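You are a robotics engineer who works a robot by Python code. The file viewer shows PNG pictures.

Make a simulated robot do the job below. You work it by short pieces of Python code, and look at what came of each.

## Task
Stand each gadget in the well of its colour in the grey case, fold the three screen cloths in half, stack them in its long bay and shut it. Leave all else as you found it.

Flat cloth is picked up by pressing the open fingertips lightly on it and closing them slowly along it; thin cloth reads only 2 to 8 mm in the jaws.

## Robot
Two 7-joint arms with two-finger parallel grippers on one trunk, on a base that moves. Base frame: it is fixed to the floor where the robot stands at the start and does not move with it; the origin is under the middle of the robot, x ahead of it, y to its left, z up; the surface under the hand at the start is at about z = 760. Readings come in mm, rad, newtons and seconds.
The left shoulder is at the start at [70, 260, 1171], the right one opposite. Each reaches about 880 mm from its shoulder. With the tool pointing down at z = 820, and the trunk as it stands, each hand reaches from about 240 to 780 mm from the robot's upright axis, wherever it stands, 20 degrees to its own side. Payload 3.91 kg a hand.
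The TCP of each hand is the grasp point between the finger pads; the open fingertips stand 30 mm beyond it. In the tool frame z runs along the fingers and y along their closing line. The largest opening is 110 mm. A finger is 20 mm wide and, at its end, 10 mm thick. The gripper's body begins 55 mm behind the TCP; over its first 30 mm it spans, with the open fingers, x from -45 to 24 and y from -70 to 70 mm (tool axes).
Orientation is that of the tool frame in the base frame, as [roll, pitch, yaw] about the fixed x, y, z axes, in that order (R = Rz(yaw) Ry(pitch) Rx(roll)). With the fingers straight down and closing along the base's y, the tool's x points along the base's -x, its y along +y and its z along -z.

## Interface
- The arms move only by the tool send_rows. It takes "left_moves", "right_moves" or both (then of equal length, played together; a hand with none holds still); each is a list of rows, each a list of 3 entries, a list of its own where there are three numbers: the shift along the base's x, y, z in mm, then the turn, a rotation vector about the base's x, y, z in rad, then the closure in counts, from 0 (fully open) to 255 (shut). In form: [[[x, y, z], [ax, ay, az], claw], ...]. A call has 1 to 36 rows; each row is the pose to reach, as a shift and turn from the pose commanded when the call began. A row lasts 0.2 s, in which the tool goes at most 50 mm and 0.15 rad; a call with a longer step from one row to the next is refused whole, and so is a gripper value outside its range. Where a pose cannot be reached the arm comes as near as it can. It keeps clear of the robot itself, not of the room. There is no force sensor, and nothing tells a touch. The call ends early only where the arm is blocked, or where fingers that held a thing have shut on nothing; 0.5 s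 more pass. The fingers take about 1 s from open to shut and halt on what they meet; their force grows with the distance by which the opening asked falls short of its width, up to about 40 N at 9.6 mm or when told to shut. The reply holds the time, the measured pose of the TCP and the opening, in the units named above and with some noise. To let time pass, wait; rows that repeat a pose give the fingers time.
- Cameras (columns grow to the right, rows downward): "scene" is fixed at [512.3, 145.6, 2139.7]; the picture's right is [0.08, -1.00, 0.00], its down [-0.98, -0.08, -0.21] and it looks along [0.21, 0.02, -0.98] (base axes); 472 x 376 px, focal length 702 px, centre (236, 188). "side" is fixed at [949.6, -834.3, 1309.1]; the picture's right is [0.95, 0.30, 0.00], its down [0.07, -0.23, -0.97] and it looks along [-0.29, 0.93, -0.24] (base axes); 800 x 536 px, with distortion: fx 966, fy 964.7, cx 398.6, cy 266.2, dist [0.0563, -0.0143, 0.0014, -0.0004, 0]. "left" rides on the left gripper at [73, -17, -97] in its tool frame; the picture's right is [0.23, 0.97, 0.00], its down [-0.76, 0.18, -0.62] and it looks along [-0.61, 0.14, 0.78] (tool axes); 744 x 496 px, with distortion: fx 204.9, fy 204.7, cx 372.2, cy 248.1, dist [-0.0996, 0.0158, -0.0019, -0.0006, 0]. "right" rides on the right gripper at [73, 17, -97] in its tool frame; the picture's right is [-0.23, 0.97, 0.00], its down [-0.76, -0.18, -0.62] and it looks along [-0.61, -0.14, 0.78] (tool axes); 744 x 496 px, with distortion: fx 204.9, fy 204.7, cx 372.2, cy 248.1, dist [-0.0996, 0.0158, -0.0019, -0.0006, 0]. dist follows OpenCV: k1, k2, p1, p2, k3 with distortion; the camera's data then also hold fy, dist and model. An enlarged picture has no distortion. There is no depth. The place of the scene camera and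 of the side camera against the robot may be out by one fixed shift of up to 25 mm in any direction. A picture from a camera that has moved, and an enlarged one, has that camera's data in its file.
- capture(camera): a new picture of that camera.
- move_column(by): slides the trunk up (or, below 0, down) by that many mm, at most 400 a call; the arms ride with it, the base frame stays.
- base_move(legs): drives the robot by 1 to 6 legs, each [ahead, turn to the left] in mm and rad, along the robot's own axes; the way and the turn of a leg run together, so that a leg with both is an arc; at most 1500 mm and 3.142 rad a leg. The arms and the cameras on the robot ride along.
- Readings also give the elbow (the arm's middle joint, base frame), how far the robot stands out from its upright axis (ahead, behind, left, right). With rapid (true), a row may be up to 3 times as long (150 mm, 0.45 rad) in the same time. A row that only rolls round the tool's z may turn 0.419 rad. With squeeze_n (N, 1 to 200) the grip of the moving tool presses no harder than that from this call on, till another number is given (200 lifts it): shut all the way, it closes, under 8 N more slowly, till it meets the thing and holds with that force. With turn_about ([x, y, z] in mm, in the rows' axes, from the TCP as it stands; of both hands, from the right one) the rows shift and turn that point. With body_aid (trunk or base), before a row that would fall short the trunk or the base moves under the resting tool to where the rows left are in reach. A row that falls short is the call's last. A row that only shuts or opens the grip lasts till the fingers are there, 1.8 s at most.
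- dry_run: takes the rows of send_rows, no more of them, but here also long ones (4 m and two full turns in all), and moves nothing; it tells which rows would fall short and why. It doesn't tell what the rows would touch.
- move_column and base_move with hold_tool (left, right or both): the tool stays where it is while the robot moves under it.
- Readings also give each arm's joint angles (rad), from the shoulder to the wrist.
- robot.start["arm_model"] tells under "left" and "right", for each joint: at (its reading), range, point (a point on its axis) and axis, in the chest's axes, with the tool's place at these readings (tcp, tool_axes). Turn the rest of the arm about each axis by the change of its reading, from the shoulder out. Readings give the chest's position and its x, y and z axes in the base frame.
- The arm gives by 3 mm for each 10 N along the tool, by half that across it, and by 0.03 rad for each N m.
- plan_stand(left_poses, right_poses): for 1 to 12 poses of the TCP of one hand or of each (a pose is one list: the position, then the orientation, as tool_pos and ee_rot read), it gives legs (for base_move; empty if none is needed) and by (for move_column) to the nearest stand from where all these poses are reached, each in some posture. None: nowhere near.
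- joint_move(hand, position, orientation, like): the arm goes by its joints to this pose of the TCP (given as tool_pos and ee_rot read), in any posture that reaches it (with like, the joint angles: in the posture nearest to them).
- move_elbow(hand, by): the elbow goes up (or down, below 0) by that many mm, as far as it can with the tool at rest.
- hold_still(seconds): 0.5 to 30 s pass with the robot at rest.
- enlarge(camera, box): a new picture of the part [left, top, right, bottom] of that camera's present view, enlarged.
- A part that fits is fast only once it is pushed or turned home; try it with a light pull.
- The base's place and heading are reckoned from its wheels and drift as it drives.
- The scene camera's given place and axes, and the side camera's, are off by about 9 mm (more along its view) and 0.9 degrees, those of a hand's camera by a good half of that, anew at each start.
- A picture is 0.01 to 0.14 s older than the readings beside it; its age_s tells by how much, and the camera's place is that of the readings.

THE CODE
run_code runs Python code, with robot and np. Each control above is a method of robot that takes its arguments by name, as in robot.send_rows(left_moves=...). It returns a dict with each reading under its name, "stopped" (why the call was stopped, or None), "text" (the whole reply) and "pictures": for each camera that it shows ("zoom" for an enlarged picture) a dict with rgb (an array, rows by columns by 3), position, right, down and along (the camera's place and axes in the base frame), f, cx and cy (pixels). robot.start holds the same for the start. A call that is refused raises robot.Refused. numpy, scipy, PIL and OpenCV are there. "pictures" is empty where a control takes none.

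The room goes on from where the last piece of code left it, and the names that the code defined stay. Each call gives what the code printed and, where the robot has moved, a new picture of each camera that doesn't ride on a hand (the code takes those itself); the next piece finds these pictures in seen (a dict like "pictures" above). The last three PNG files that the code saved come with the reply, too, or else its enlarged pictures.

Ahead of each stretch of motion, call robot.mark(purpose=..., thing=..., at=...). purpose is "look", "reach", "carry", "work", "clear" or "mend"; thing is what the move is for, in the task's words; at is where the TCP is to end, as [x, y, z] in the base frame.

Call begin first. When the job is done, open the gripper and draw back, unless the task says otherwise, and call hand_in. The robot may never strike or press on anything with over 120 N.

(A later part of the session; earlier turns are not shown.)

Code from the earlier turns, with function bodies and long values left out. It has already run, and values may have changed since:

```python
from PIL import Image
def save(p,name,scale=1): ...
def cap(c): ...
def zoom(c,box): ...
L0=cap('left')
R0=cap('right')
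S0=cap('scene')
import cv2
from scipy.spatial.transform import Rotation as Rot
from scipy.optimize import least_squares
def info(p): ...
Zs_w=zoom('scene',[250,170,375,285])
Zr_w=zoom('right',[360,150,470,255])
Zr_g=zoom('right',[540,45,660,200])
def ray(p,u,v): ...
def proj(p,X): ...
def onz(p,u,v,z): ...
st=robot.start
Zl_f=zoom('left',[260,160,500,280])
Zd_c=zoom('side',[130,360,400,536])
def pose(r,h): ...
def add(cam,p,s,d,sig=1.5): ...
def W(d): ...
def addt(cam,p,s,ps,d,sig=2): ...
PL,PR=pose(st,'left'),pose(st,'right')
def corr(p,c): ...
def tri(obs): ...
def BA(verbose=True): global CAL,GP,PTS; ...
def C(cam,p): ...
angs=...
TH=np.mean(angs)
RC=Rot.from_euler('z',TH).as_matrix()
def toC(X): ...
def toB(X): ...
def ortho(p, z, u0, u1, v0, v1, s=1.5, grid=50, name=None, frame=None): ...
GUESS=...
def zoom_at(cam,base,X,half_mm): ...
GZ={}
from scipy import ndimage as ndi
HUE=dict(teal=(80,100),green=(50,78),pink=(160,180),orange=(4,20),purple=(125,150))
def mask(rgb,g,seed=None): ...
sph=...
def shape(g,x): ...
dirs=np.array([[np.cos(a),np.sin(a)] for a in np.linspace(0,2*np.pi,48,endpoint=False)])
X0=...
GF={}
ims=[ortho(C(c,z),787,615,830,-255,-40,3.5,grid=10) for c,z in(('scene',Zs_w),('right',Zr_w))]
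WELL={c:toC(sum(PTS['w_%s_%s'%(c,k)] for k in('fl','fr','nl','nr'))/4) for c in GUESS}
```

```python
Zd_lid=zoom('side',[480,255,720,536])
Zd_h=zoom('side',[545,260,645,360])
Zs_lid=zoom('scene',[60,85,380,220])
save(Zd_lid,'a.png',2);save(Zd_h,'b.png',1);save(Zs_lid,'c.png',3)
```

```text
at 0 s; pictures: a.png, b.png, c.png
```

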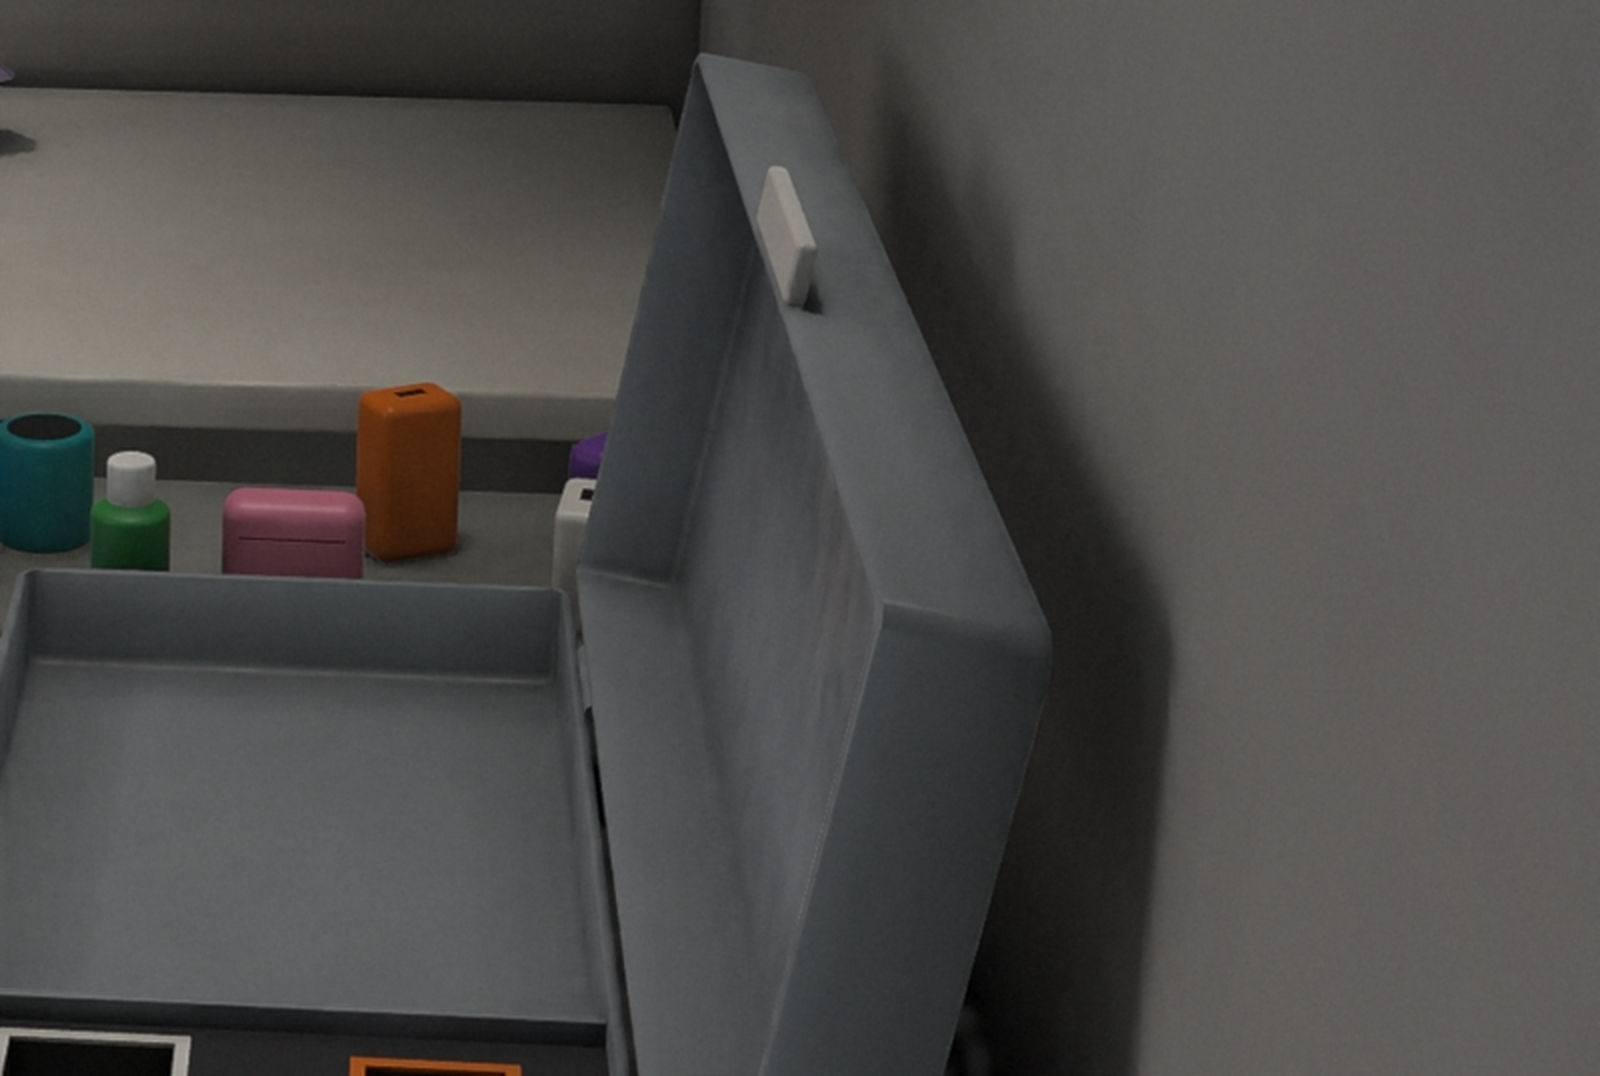

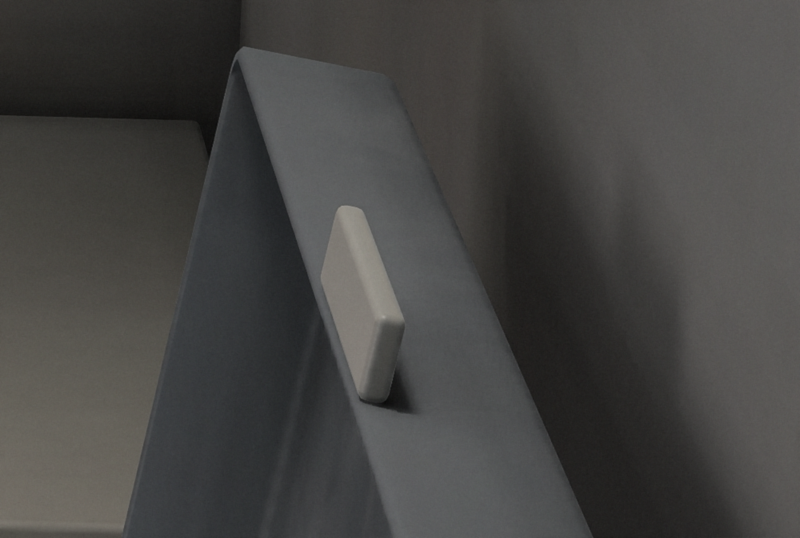

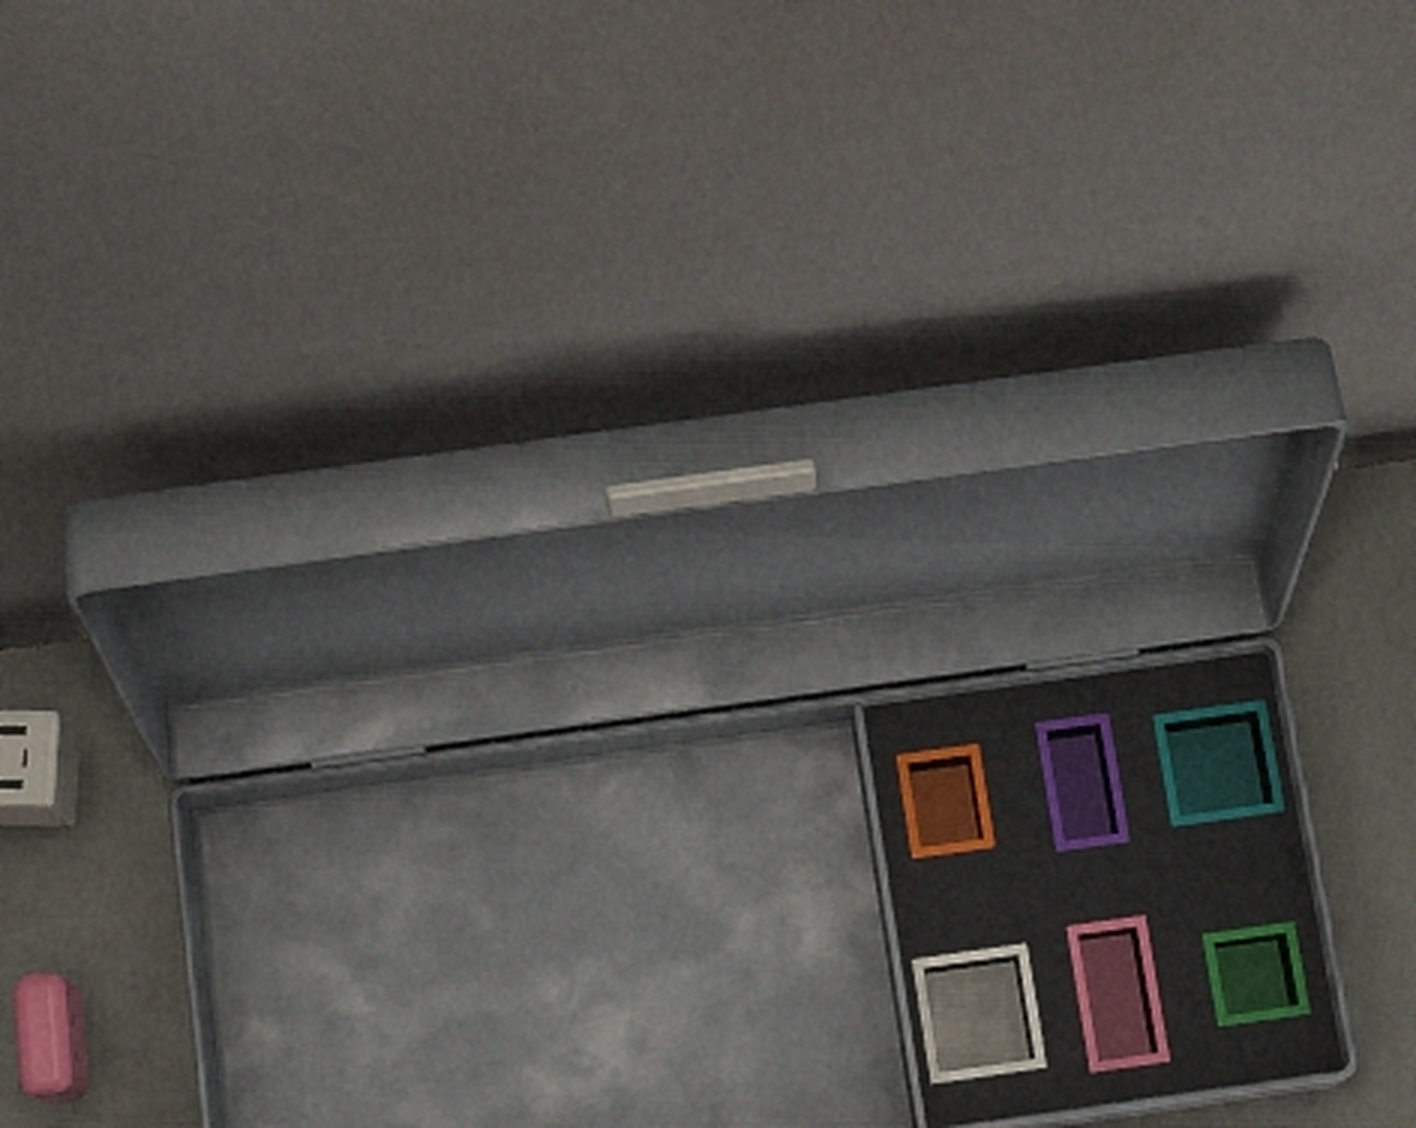

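```python
def T2(*obs):
    o=[(C(c,p),(uv[0]/s,uv[1]/s)) for c,p,s,uv in obs];X=tri(o)
    return toC(X),[np.linalg.norm(proj(p,X)-uv).round(1) for p,uv in o]
sl=lambda uv:('scene',Zs_lid,3,uv); dl=lambda uv:('side',Zd_lid,2,uv); dh=lambda uv:('side',Zd_h,1,uv)
print('lid rim top L',T2(sl((72,596)),dl((699,57))))
print('lid rim top R',T2(sl((1345,422)),dl((882,603))))
print('lid out top R',T2(sl((1327,340)),dl((1047,632))))
print('lid out top L',T2(sl((70,507)),dl((804,75))))
print('lid rim bot L',T2(sl((175,778)),dl((579,568))))
print('case FL',T2(sl((176,794)),dl((566,592))))
print('case NL',T2(('scene',S0,3,(331,908)),dl((25,571)),('left',Zl_f,2,(679,198))))
print('tab top R',T2(sl((815,465)),dh((391,319))))
print('tab top L',T2(sl((607,492)),dh((349,207))))
print('tab bot R',T2(sl((817,487)),dh((364,400))))
print('divider',T2(sl((858,707)),dl((606,1020))))
print('desk corner',T2(('left',Zl_f,2,(1133,826)),('right',Zr_g,1.5,(708,634))))
print('desk far corner',T2(('left',L0,2,(1186,546)),dl((674,105))))
print('table',toC(onz(C('side',Zd_c),346/1.5,77/1.5,760)),toC(onz(C('right',R0),467/2,218/2,760)))
for uv in ((160,388),(367,96),(137,432)): print(toC(onz(C('side',Zd_c),uv[0]/1.5,uv[1]/1.5,763)))
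DOWN=np.diag([-1.,1,-1])
def ORI(yaw=0,tilt=0,roll=0):
    # case-frame yaw of hand's forward; tilt>0: fingers point forward-down; roll>0: fingers point to the left
    return RC@Rot.from_euler('z',np.radians(yaw)).as_matrix()@Rot.from_euler('y',-np.radians(tilt)).as_matrix()@Rot.from_euler('x',np.radians(roll)).as_matrix()@DOWN
def P6(pc,R): return list(map(float,toB(pc)))+list(map(float,Rot.from_matrix(R).as_euler('xyz')))
def dry(h,pc,R,now=None):
    t,R0_=pose(now or st,h)
    r=robot.dry_run(**{h+'_moves':[[list(map(float,toB(pc)-t)),list(map(float,Rot.from_matrix(R@R0_.T).as_rotvec())),0]]})
    return r['text']
for tilt in (0,20,30):
    print(tilt,'purple',dry('left',[846,388,820],ORI(49,tilt)))
    print(tilt,'white',dry('left',[841,316,820],ORI(-10,tilt)))
    print(tilt,'wteal',dry('left',[767,-212,825],ORI(0,tilt)))
```

```text
lid rim top L (array([855.9, 247.6, 997.8]), [np.float64(0.5), np.float64(0.8)])
lid rim top R (array([ 855.9, -245.3, 1000. ]), [np.float64(0.7), np.float64(1.9)])
lid out top R (array([ 891.3, -245.7,  994.8]), [np.float64(0.8), np.float64(2.2)])
lid out top L (array([892.2, 245.9, 992.9]), [np.float64(0.1), np.float64(0.2)])
lid rim bot L (array([821.9, 246.2, 808. ]), [np.float64(0.4), np.float64(0.7)])
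case FL (array([817.4, 248.1, 797.7]), [np.float64(0.7), np.float64(1.3)])
case NL (array([623.7, 249.2, 797.5]), [np.float64(1.1), np.float64(1.8), np.float64(2.4)])
tab top R (array([ 861.5,  -38.8, 1017.7]), [np.float64(0.2), np.float64(1.1)])
tab top L (array([ 861.6,   40.5, 1017.6]), [np.float64(0.1), np.float64(0.6)])
tab bot R (array([ 857.3,  -39.4, 1001.4]), [np.float64(0.0), np.float64(0.0)])
divider (array([814.9, -56. , 794. ]), [np.float64(0.8), np.float64(1.9)])
desk corner (array([901. , 461. , 800.2]), [np.float64(0.4), np.float64(0.4)])
desk far corner (array([907.5, 941.8, 797.2]), [np.float64(0.2), np.float64(0.4)])
table [307.4 446.5 760. ] [ 305.6 -442.3  760. ]
[328.  169.2 763. ]
[322.6 420.3 763. ]
[331.1 138.3 763. ]
0 purple left hand would fall short: row 1 (row 1: joint 3 at its end (1 is at the shoulder); short by 138.0 mm and 0.367 rad; no clear posture reaches the last pose from here; it does with the base 200.0 mm ahead and 0.0 to the left; with body_aid the robot looks for a place from which the rows are in reach)
0 white left hand would fall short: row 1 (row 1: joint 3 at its end (1 is at the shoulder); short by 113.0 mm and 0.017 rad; no clear posture reaches the last pose from here; it does with the base 100.0 mm ahead and 0.0 to the left and the trunk moved by -150.0; with body_aid the robot looks for a place from which the rows are in reach)
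0 wteal left hand would fall short: row 1 (row 1: joint 3 at its end (1 is at the shoulder); short by 196.0 mm and 0.07 rad; no clear posture reaches the last pose from here; it does with the base 200.0 mm ahead and 0.0 to the left; with body_aid the robot looks for a place from which the rows are in reach)
20 purple left hand would fall short: row 1 (row 1: joint 3 at its end (1 is at the shoulder); short by 59.0 mm and 0.157 rad; the last pose is in reach with the trunk moved by -100.0 mm; with body_aid the robot looks for a place from which the rows are in reach)
20 white every row is in reach
20 wteal left hand would fall short: row 1 (row 1: joint 3 at its end (1 is at the shoulder); short by 122.0 mm and 0.087 rad; no clear posture reaches the last pose from here; it does with the base 200.0 mm ahead and 0.0 to the left; with body_aid the robot looks for a place from which the rows are in reach)
30 purple left hand would fall short: row 1 (row 1: joint 3 at its end (1 is at the shoulder); short by 29.0 mm and 0.087 rad; another posture of the arm reaches the last pose; with body_aid the robot looks for a place from which the rows are in reach)
30 white every row is in reach
30 wteal left hand would fall short: row 1 (row 1: joint 2, 3 at its end (1 is at the shoulder); short by 89.0 mm and 0.087 rad; no clear posture reaches the last pose from here; it does with the base 100.0 mm ahead and 0.0 to the left and the trunk moved by -150.0; with body_aid the robot looks for a place from which the rows are in reach)
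at 0 s; pictures: scene, side
```

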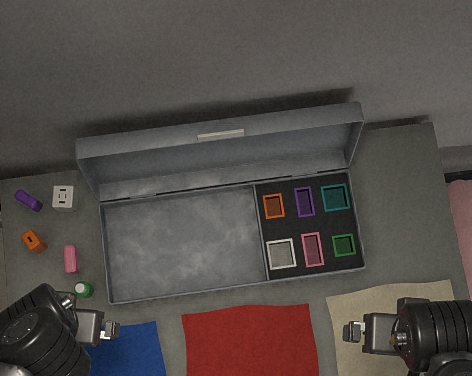

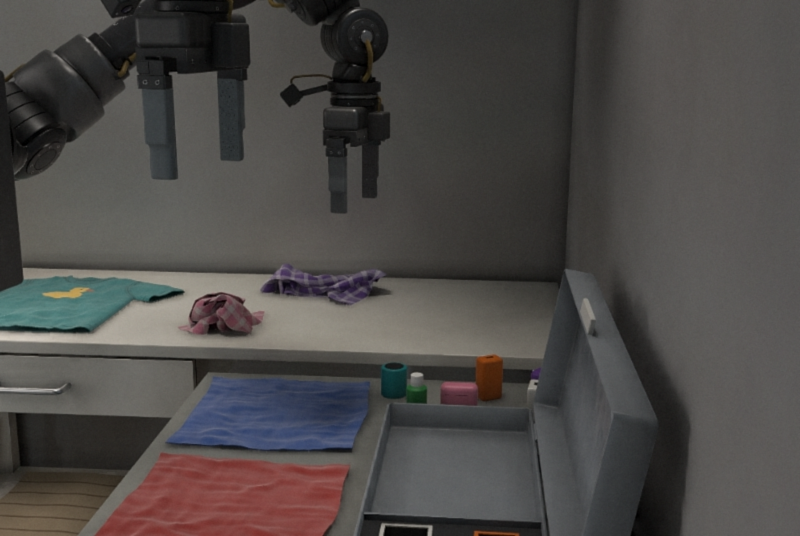

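```python
AM=robot.start['arm_model']
class Arm:
    def __init__(s,h):
        m=AM[h];s.h=h;s.q0=np.array(m['at']);s.rng=np.array(m['range']);s.pt=np.array(m['point'],float);s.ax=np.array(m['axis'],float);s.ax/=np.linalg.norm(s.ax,axis=1)[:,None]
        s.tcp=np.array(m['tcp'],float);s.R=np.array(m['tool_axes'],float).T
    def fk(s,q,full=False):
        R=np.eye(3);t=np.zeros(3);P=[];A=[]
        for i in range(7):
            P.append(R@s.pt[i]+t);A.append(R@s.ax[i])
            Ri=cv2.Rodrigues(s.ax[i]*(q[i]-s.q0[i]))[0]
            t=t+R@(s.pt[i]-Ri@s.pt[i]);R=R@Ri
        if full: return R@s.tcp+t,R@s.R,np.array(P),np.array(A)
        return R@s.tcp+t,R@s.R
    def ik(s,p,R,q,it=60,null=0.0):
        q=np.array(q,float);mid=s.rng.mean(1);half=(s.rng[:,1]-s.rng[:,0])/2
        for k in range(it):
            t,Rc,P,A=s.fk(q,True)
            e=np.r_[(p-t)/300,cv2.Rodrigues(R@Rc.T)[0].ravel()]
            if np.linalg.norm(e)<1e-3 and (null==0 or k>it-10): break
            J=np.vstack([np.cross(A,t-P).T/300,A.T])
            w=np.ones(7)
            for _ in range(2):
                Jw=J*w;Ji=Jw.T@np.linalg.inv(Jw@Jw.T+1e-3*np.eye(6));dq=Ji@e
                if null and k<it-10:
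                    g=-null*((q-mid)/half)**7*w;dq+=g-Ji@(Jw@g)
                hit=((q<=s.rng[:,0]+.021)&(dq<0))|((q>=s.rng[:,1]-.021)&(dq>0))
                if not hit.any():break
                w[hit]=0
            dq*=min(1,.3/np.abs(dq).max());q=np.clip(q+dq,s.rng[:,0]+.02,s.rng[:,1]-.02)
        t,Rc=s.fk(q)
        return q,np.linalg.norm(p-t)+300*np.linalg.norm(cv2.Rodrigues(R@Rc.T)[0])
    def margin(s,q): return np.min(np.minimum(q-s.rng[:,0],s.rng[:,1]-q))
ARM={h:Arm(h) for h in('left','right')}
def inchest(pc,R,stand):
    u,v,hd,z=stand;Rb=RC@Rot.from_euler('z',np.radians(hd)).as_matrix()
    return Rb.T@(toB(pc)-toB([u,v,z])),Rb.T@R
for h in ARM:
    a=ARM[h];print(np.linalg.norm(a.pt[3]-a.pt[1]),np.linalg.norm(a.pt[5]-a.pt[3]),np.linalg.norm(a.pt[5]-a.pt[4]))
Zr_b=zoom('right',[270,0,420,70]);save(Zr_b,'a.png',1.5)
Zd_b=zoom('side',[0,0,200,536]);save(Zd_b,'b.png',1.5)
for uv in((581,0),(600,40),(640,78),(620,20),(650,48),(680,60)):
    print([toC(onz(C('right',R0),uv[0]/2,uv[1]/2,z))[:2] for z in(100,200,300)],[np.linalg.norm(onz(C('right',R0),uv[0]/2,uv[1]/2,z)[:2]).round() for z in(100,200,300)])
```

```text
379.6906372298375 265.0591254795805 77.50993484708913
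379.6890043180076 304.8803371816556 77.54572844457653
[array([ -27.5, -282.2]), array([  10.3, -271.1]), array([  48.1, -260. ])] [np.float64(284.0), np.float64(271.0), np.float64(264.0)]
[array([  41.3, -283.6]), array([  73.5, -272.4]), array([ 105.6, -261.2])] [np.float64(287.0), np.float64(282.0), np.float64(282.0)]
[array([ 135.8, -242.2]), array([ 160.2, -234.4]), array([ 184.6, -226.6])] [np.float64(278.0), np.float64(284.0), np.float64(292.0)]
[array([  34.7, -227.3]), array([  67.4, -220.8]), array([ 100.1, -214.2])] [np.float64(230.0), np.float64(231.0), np.float64(236.0)]
[array([ 102.1, -195.1]), array([ 129.3, -191.1]), array([ 156.4, -187.2])] [np.float64(220.0), np.float64(231.0), np.float64(244.0)]
[array([ 149. , -147.4]), array([ 172.3, -147.4]), array([ 195.6, -147.4])] [np.float64(210.0), np.float64(227.0), np.float64(245.0)]
at 0 s; pictures: a.png, b.png
```

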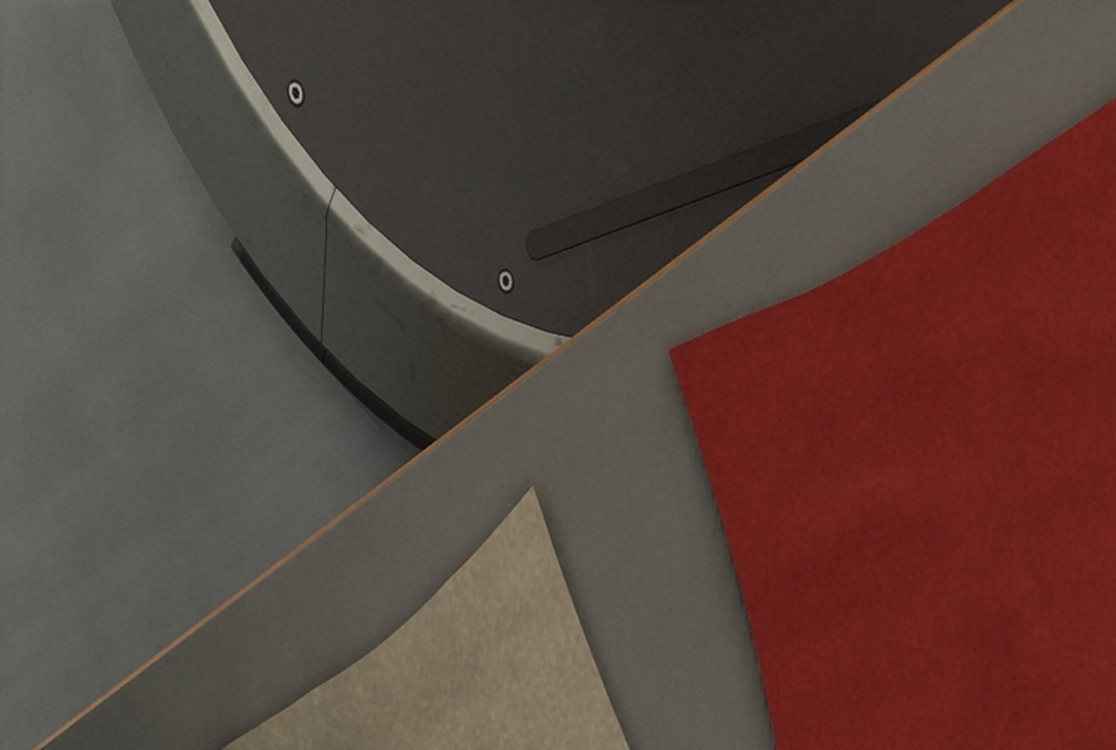

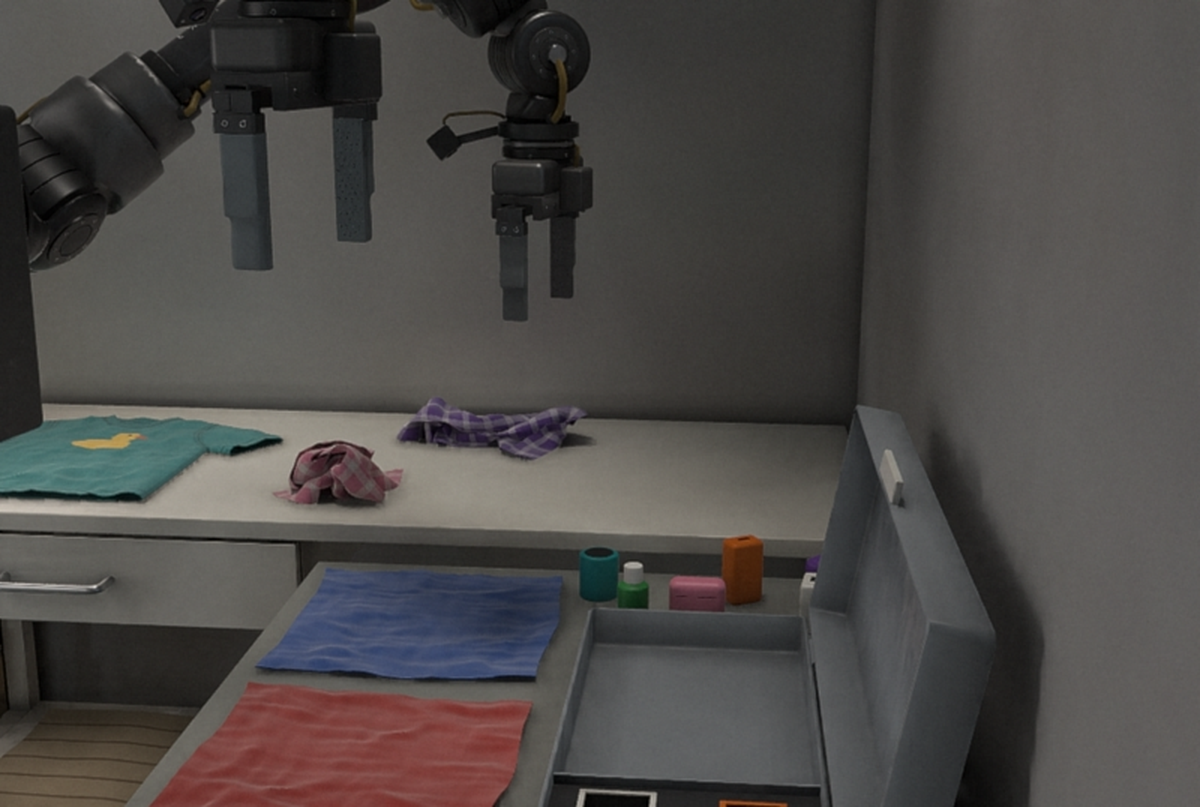

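```python
import time
rng=np.random.default_rng(0)
QS={h:np.array(st[h+'_joint angles']) for h in ARM}
def best(h,pc,R,stand,seeds=None,n=0):
    a=ARM[h];p,Rr=inchest(pc,R,stand);out=None
    S=list(seeds or [QS[h]])+[rng.uniform(a.rng[:,0],a.rng[:,1]) for _ in range(n)]
    for q0 in S:
        q,e=a.ik(p,Rr,q0,it=60,null=.15)
        sc=a.margin(q) if e<1.5 else -e
        if out is None or sc>out[0]: out=(sc,q)
    return out
t0=time.time()
def gposes(t): return [([846,388,818],ORI(49,t)),([841,316,818],ORI(-10,t)),([762,381,830],ORI(29,t)),([719,316,815],ORI(0,t)),([617,382,815],ORI(0,t)),([767,-212,825],ORI(-45,t)),([767,-150,822],ORI(0,t)),([672,-150,822],ORI(0,t)),([672,-212,825],ORI(-30,t)),([767,-150,900],ORI(0,t))]
for hd in(-25,-35,-45):
  for z in(1170,1070,1000):
    for t in(15,25):
        print(hd,z,t,np.array([best('left',p,R,(0,0,hd,z))[0] for p,R in gposes(t)]).round(2).tolist())
print(time.time()-t0)
```

```text
-25 1170 15 [-15.7, 0.4, 0.27, 0.39, 0.44, -39.01, -17.86, 0.09, 0.28, 0.02]
-25 1170 25 [0.2, 0.61, 0.35, 0.55, 0.6, 0.29, 0.36, 0.05, 0.35, 0.2]
-25 1070 15 [-15.76, 0.27, 0.13, 0.2, 0.08, -25.96, 0.02, 0.06, 0.22, -5.09]
-25 1070 25 [0.18, 0.41, 0.16, 0.29, 0.23, 0.4, 0.16, -11.41, 0.25, 0.09]
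-25 1000 15 [-30.19, 0.18, 0.05, 0.1, -185.07, -34.78, -3.53, 0.03, 0.19, -28.43]
-25 1000 25 [0.09, 0.29, 0.07, 0.15, -1.86, 0.38, 0.1, -21.65, 0.22, 0.07]
-35 1170 15 [0.24, 0.44, 0.32, 0.44, 0.51, 0.37, 0.19, 0.02, 0.26, 0.11]
-35 1170 25 [0.33, 0.66, 0.39, 0.65, 0.5, 0.53, 0.2, -16.67, 0.29, 0.1]
-35 1070 15 [0.15, 0.23, 0.04, 0.1, 0.33, 0.28, 0.1, -28.84, 0.21, 0.07]
-35 1070 25 [0.13, 0.39, 0.1, 0.24, 0.38, 0.39, 0.1, -56.01, 0.22, 0.08]
-35 1000 15 [0.1, 0.11, -30.98, -10.86, -75.68, 0.23, 0.08, -35.36, 0.19, 0.04]
-35 1000 25 [0.03, 0.21, -64.46, 0.06, -250.64, 0.33, 0.08, -65.9, 0.2, 0.06]
-45 1170 15 [0.3, 0.51, 0.39, 0.5, 0.48, 0.38, 0.15, -30.04, 0.24, 0.11]
-45 1170 25 [0.31, 0.77, 0.44, 0.5, 0.33, 0.52, 0.13, -49.58, 0.27, 0.06]
-45 1070 15 [0.09, 0.16, -312.97, 0.3, -490.24, 0.28, 0.1, -63.07, 0.19, 0.07]
-45 1070 25 [0.14, 0.34, 0.2, 0.37, 0.33, 0.37, 0.03, -89.88, 0.2, -2.2]
-45 1000 15 [0.02, 0.02, 0.29, -210.11, -473.92, 0.22, 0.07, -69.49, 0.17, 0.04]
-45 1000 25 [0.02, 0.07, -247.36, -209.57, -481.34, 0.3, -1.85, -99.94, 0.17, 0.02]
1.6894981861114502
at 0 s; pictures: none, as the robot has not moved
```

```python
np.set_printoptions(precision=2)
for hd in(-22,-27,-32):
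  for z in(1170,1230):
    for t in(20,25,30):
        print(hd,z,t,np.array([best('left',p,R,(0,0,hd,z))[0] for p,R in gposes(t)]).round(2).tolist())
for p,R in gposes(25):
    print(p,best('left',p,R,(0,0,-27,1170)),best('left',p,R,(0,0,-27,1170),n=25))
```

```text
-22 1170 20 [-11.51, 0.51, 0.3, 0.45, 0.52, -34.34, -17.37, 0.09, 0.33, 0.03]
-22 1170 25 [0.05, 0.6, 0.33, 0.53, 0.63, -4.0, 0.14, 0.07, 0.37, 0.2]
-22 1170 30 [0.26, 0.7, 0.38, 0.63, 0.58, 0.29, 0.37, 0.05, 0.42, 0.26]
-22 1230 20 [-48.29, 0.33, 0.41, 0.58, 0.71, -54.49, -32.27, 0.23, 0.34, -9.63]
-22 1230 25 [-105.03, 0.6, 0.46, 0.68, 0.73, -27.91, -19.24, 0.27, 0.43, 0.2]
-22 1230 30 [-19.46, 0.76, 0.52, 0.79, 0.69, -7.79, -3.01, 0.36, 0.49, 0.39]
-27 1170 20 [0.18, 0.51, 0.32, 0.47, 0.56, 0.11, 0.21, 0.07, 0.31, 0.17]
-27 1170 25 [0.29, 0.61, 0.36, 0.57, 0.58, 0.37, 0.32, 0.04, 0.34, 0.16]
-27 1170 30 [0.39, 0.72, 0.41, 0.67, 0.54, 0.56, 0.35, 0.02, 0.38, 0.16]
-27 1230 20 [-25.48, 0.58, 0.44, 0.63, 0.73, -21.6, 0.02, 0.14, 0.4, 0.25]
-27 1230 25 [0.02, 0.74, 0.5, 0.73, 0.68, 0.19, 0.29, 0.15, 0.46, 0.28]
-27 1230 30 [0.29, 0.85, 0.48, 0.83, 0.65, 0.4, 0.52, 0.27, 0.53, 0.3]
-32 1170 20 [0.22, 0.53, 0.35, 0.51, 0.59, 0.46, 0.23, 0.02, 0.28, 0.12]
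-32 1170 25 [0.33, 0.64, 0.4, 0.62, 0.56, 0.53, 0.24, -4.61, 0.31, 0.12]
-32 1170 30 [0.36, 0.76, 0.37, 0.73, 0.41, 0.62, 0.26, -11.99, 0.34, 0.11]
-32 1230 20 [0.12, 0.66, 0.47, 0.69, 0.7, 0.28, 0.38, 0.08, 0.37, 0.19]
-32 1230 25 [0.27, 0.78, 0.44, 0.79, 0.66, 0.52, 0.41, 0.06, 0.42, 0.2]
-32 1230 30 [0.52, 0.9, 0.41, 0.81, 0.08, 0.7, 0.46, 0.1, 0.49, 0.21]
[846, 388, 818] (np.float64(0.2873397596453799), array([ 1.32,  0.8 , -1.42,  0.32, -1.09, -0.35,  2.35])) (np.float64(0.6119837159243009), array([ 0.88,  0.79, -0.11,  0.65, -0.83, -1.22,  1.66]))
[841, 316, 818] (np.float64(0.6132193732586979), array([ 1.37,  1.05, -1.68,  0.94, -0.85, -0.  ,  1.79])) (np.float64(0.6132193732586979), array([ 1.37,  1.05, -1.68,  0.94, -0.85, -0.  ,  1.79]))
[762, 381, 830] (np.float64(0.36084661503860693), array([ 1.31,  1.24, -1.55,  1.32, -1.11, -0.4 ,  2.57])) (np.float64(0.3785593495583146), array([ 1.37,  0.18,  1.64,  1.32,  1.09, -0.38, -1.98]))
[719, 316, 815] (np.float64(0.5664200389181892), array([ 1.33,  1.33, -1.67,  1.62, -0.9 , -0.36,  2.25])) (np.float64(0.5664200389181892), array([ 1.33,  1.33, -1.67,  1.62, -0.9 , -0.36,  2.25]))
[617, 382, 815] (np.float64(0.5843117092349273), array([ 1.35,  1.63, -1.82,  1.93, -0.78, -0.42,  2.2 ])) (np.float64(0.5852041489864179), array([ 1.51,  1.64, -1.96,  1.93, -0.79, -0.43,  2.2 ]))
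[767, -212, 825] (np.float64(0.365845436162209), array([ 1.44,  0.02, -1.85,  0.4 , -0.9 ,  0.14,  1.75])) (np.float64(0.365845436162209), array([ 1.44,  0.02, -1.85,  0.4 , -0.9 ,  0.14,  1.75]))
[767, -150, 822] (np.float64(0.3236529936094923), array([ 1.36,  0.11, -1.41,  0.55, -1.14, -0.54,  2.33])) (np.float64(0.3868998853839352), array([ 0.88, -0.01, -0.36,  0.94,  0.26, -1.47,  0.5 ]))
[672, -150, 822] (np.float64(0.04484111701044502), array([ 1.33,  0.23, -1.44,  1.13, -1.42, -0.67,  2.88])) (np.float64(0.2859022278236647), array([ 0.69,  0.05, -0.47,  1.4 , -0.01, -1.72,  0.87]))
[672, -212, 825] (np.float64(0.33697963551401866), array([ 1.39,  0.21, -1.58,  1.1 , -1.13, -0.45,  2.31])) (np.float64(0.3470150789288617), array([ 0.77, -0.05, -0.2 ,  1.2 , -0.81, -1.52,  0.97]))
[767, -150, 900] (np.float64(0.16356337211236793), array([ 1.52,  0.14, -1.5 ,  0.65, -1.3 , -0.44,  2.49])) (np.float64(0.44884941072313844), array([ 1.09,  0.06, -0.25,  0.86, -1.  , -1.56,  1.58]))
at 0 s; pictures: none, as the robot has not moved
```

```python
def CL(h,t=0,flip=False):
    y=-90 if (h=='left')!=flip else 90
    return RC@Rot.from_euler('y',-np.radians(t)).as_matrix()@Rot.from_euler('z',np.radians(y)).as_matrix()@DOWN
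D=75
for z in(1170,1230,1100):
  for hd in(-27,-12.5,0,12,25):
    row=[]
    for name,(u,v,zz,t) in dict(beige=(455,-287,790,0),red=(455,0,790,0),blue=(455,294,790,0),bayhi=(770,96,930,35),baylo=(680,96,800,35)).items():
        row.append((name,[round(float(best(h,[u,v+s*D,zz],CL(h,t),(0,0,hd,z),seeds=[QS[h],[1.3,1,-1.6,1.5,0,0,0]])[0]),2) for h,s in(('left',1),('right',-1))]))
    print(z,hd,row)
```

```text
1170 -27 [('beige', [0.29, 0.29]), ('red', [0.26, -3.36]), ('blue', [0.34, -331.73]), ('bayhi', [0.34, -353.45]), ('baylo', [0.52, -111.74])]
1170 -12.5 [('beige', [0.05, 0.29]), ('red', [0.3, 0.29]), ('blue', [0.26, -223.46]), ('bayhi', [0.42, -184.38]), ('baylo', [0.53, 0.02])]
1170 0 [('beige', [-98.66, 0.27]), ('red', [0.31, 0.31]), ('blue', [0.28, -104.73]), ('bayhi', [0.48, 0.16]), ('baylo', [0.58, 0.34])]
1170 12 [('beige', [-201.27, 0.24]), ('red', [0.3, 0.3]), ('blue', [0.3, 0.02]), ('bayhi', [0.19, 0.28]), ('baylo', [0.5, 0.29])]
1170 25 [('beige', [-308.4, 0.33]), ('red', [0.03, 0.27]), ('blue', [0.31, 0.28]), ('bayhi', [-143.09, 0.26]), ('baylo', [0.1, 0.26])]
1230 -27 [('beige', [0.29, 0.3]), ('red', [0.3, -9.21]), ('blue', [0.46, -363.97]), ('bayhi', [0.46, -261.97]), ('baylo', [0.74, -131.88])]
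1230 -12.5 [('beige', [0.02, 0.32]), ('red', [0.31, 0.28]), ('blue', [0.39, -229.21]), ('bayhi', [0.51, -169.96]), ('baylo', [0.71, -26.59])]
1230 0 [('beige', [-104.0, 0.32]), ('red', [0.31, 0.31]), ('blue', [0.34, -112.88]), ('bayhi', [0.57, 0.17]), ('baylo', [0.73, 0.32])]
1230 12 [('beige', [-214.28, 0.35]), ('red', [0.29, 0.3]), ('blue', [0.34, -6.85]), ('bayhi', [0.22, 0.37]), ('baylo', [0.47, 0.52])]
1230 25 [('beige', [-323.63, 0.46]), ('red', [0.02, 0.29]), ('blue', [0.33, 0.27]), ('bayhi', [-91.06, 0.29]), ('baylo', [0.04, 0.35])]
1100 -27 [('beige', [0.3, 0.29]), ('red', [0.14, 0.02]), ('blue', [0.22, -318.02]), ('bayhi', [0.24, -224.33]), ('baylo', [0.31, -187.55])]
1100 -12.5 [('beige', [0.06, 0.27]), ('red', [0.3, 0.3]), ('blue', [0.13, -181.51]), ('bayhi', [0.34, -190.53]), ('baylo', [0.38, 0.03])]
1100 0 [('beige', [-82.39, 0.23]), ('red', [0.33, 0.32]), ('blue', [0.23, -84.63]), ('bayhi', [0.41, 0.15]), ('baylo', [0.45, 0.28])]
1100 12 [('beige', [-169.7, 0.14]), ('red', [0.31, 0.3]), ('blue', [0.27, 0.03]), ('bayhi', [0.18, 0.25]), ('baylo', [0.49, 0.27])]
1100 25 [('beige', [-296.93, 0.12]), ('red', [0.04, 0.17]), ('blue', [0.3, 0.29]), ('bayhi', [-130.25, 0.24]), ('baylo', [0.14, 0.23])]
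at 0 s; pictures: none, as the robot has not moved
```

```python
def onplane_tool(cam,p,s,uv,ps,ax,val):
    q=C(cam,p);d=ps[1].T@ray(q,uv[0]/s,uv[1]/s);o=ps[1].T@(q['position']-ps[0]);return o+d*(val-o[ax])/d[ax]
for uv in((383,553),(1103,657),(265,689),(1181,775)): print(onplane_tool('left',L0,2,uv,PL,0,23.5))
def boxlines(im,p,ps,lo,hi,s,col):
    c=np.array([[x,y,z] for x in(lo[0],hi[0]) for y in(lo[1],hi[1]) for z in(lo[2],hi[2])],float)
    uv=proj(p,c@ps[1].T+ps[0])*s
    for i in range(8):
        for j in range(i):
            if bin(i^j).count('1')==1: cv2.line(im,tuple(int(a) for a in uv[i]),tuple(int(a) for a in uv[j]),col,1)
Z=zoom('side',[260,0,440,230]);im=np.clip(255*(cv2.resize(Z['rgb'],None,fx=2,fy=2,interpolation=cv2.INTER_CUBIC)/255.)**.6,0,255).astype(np.uint8)
boxlines(im,C('side',Z),PL,(-24,-52,-75),(24,52,-55),2,(255,255,0))
boxlines(im,C('side',Z),PL,(-45,-30,-110),(-24,30,-60),2,(0,255,255))
Image.fromarray(im).save('a.png')
Z=zoom('scene',[320,280,472,376]);im=np.clip(255*(cv2.resize(Z['rgb'],None,fx=2,fy=2,interpolation=cv2.INTER_CUBIC)/255.)**.6,0,255).astype(np.uint8)
boxlines(im,C('scene',Z),PR,(-24,-52,-75),(24,52,-55),2,(255,255,0))
boxlines(im,C('scene',Z),PR,(-45,-30,-110),(-24,30,-60),2,(0,255,255))
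Image.fromarray(im).save('b.png')
GF['white']=np.array([840.7,316.4,np.radians(-9.7),42,38,760,808.6,4])
GF['green']=np.array([657.6,297,0,28,28,760,806,3]);GF['teal']=np.array([617.3,382.3,0,38,38,760,805,3])
rows_=[]
for cam in('scene','left','right'):
    ims=[]
    for g in('green','pink','purple','white'):
        z=GZ[g,cam];im=z['rgb'].copy();h=cv2.convexHull((proj(C(cam,z),shape(g,GF[g]))*8-4).astype(np.int32))
        cv2.polylines(im,[h],True,(255,255,0),1,cv2.LINE_AA,3);ims.append(cv2.resize(im,(400,int(400*im.shape[0]/im.shape[1]))))
    rows_.append(np.hstack(ims))
Image.fromarray(np.vstack(rows_)).save('c.png')
```

```text
[ 23.5  -53.95 -56.02]
[ 23.5   53.03 -55.91]
[ 23.5  -53.73 -73.88]
[ 23.5   52.84 -73.92]
at 0 s; pictures: a.png, b.png, c.png
```

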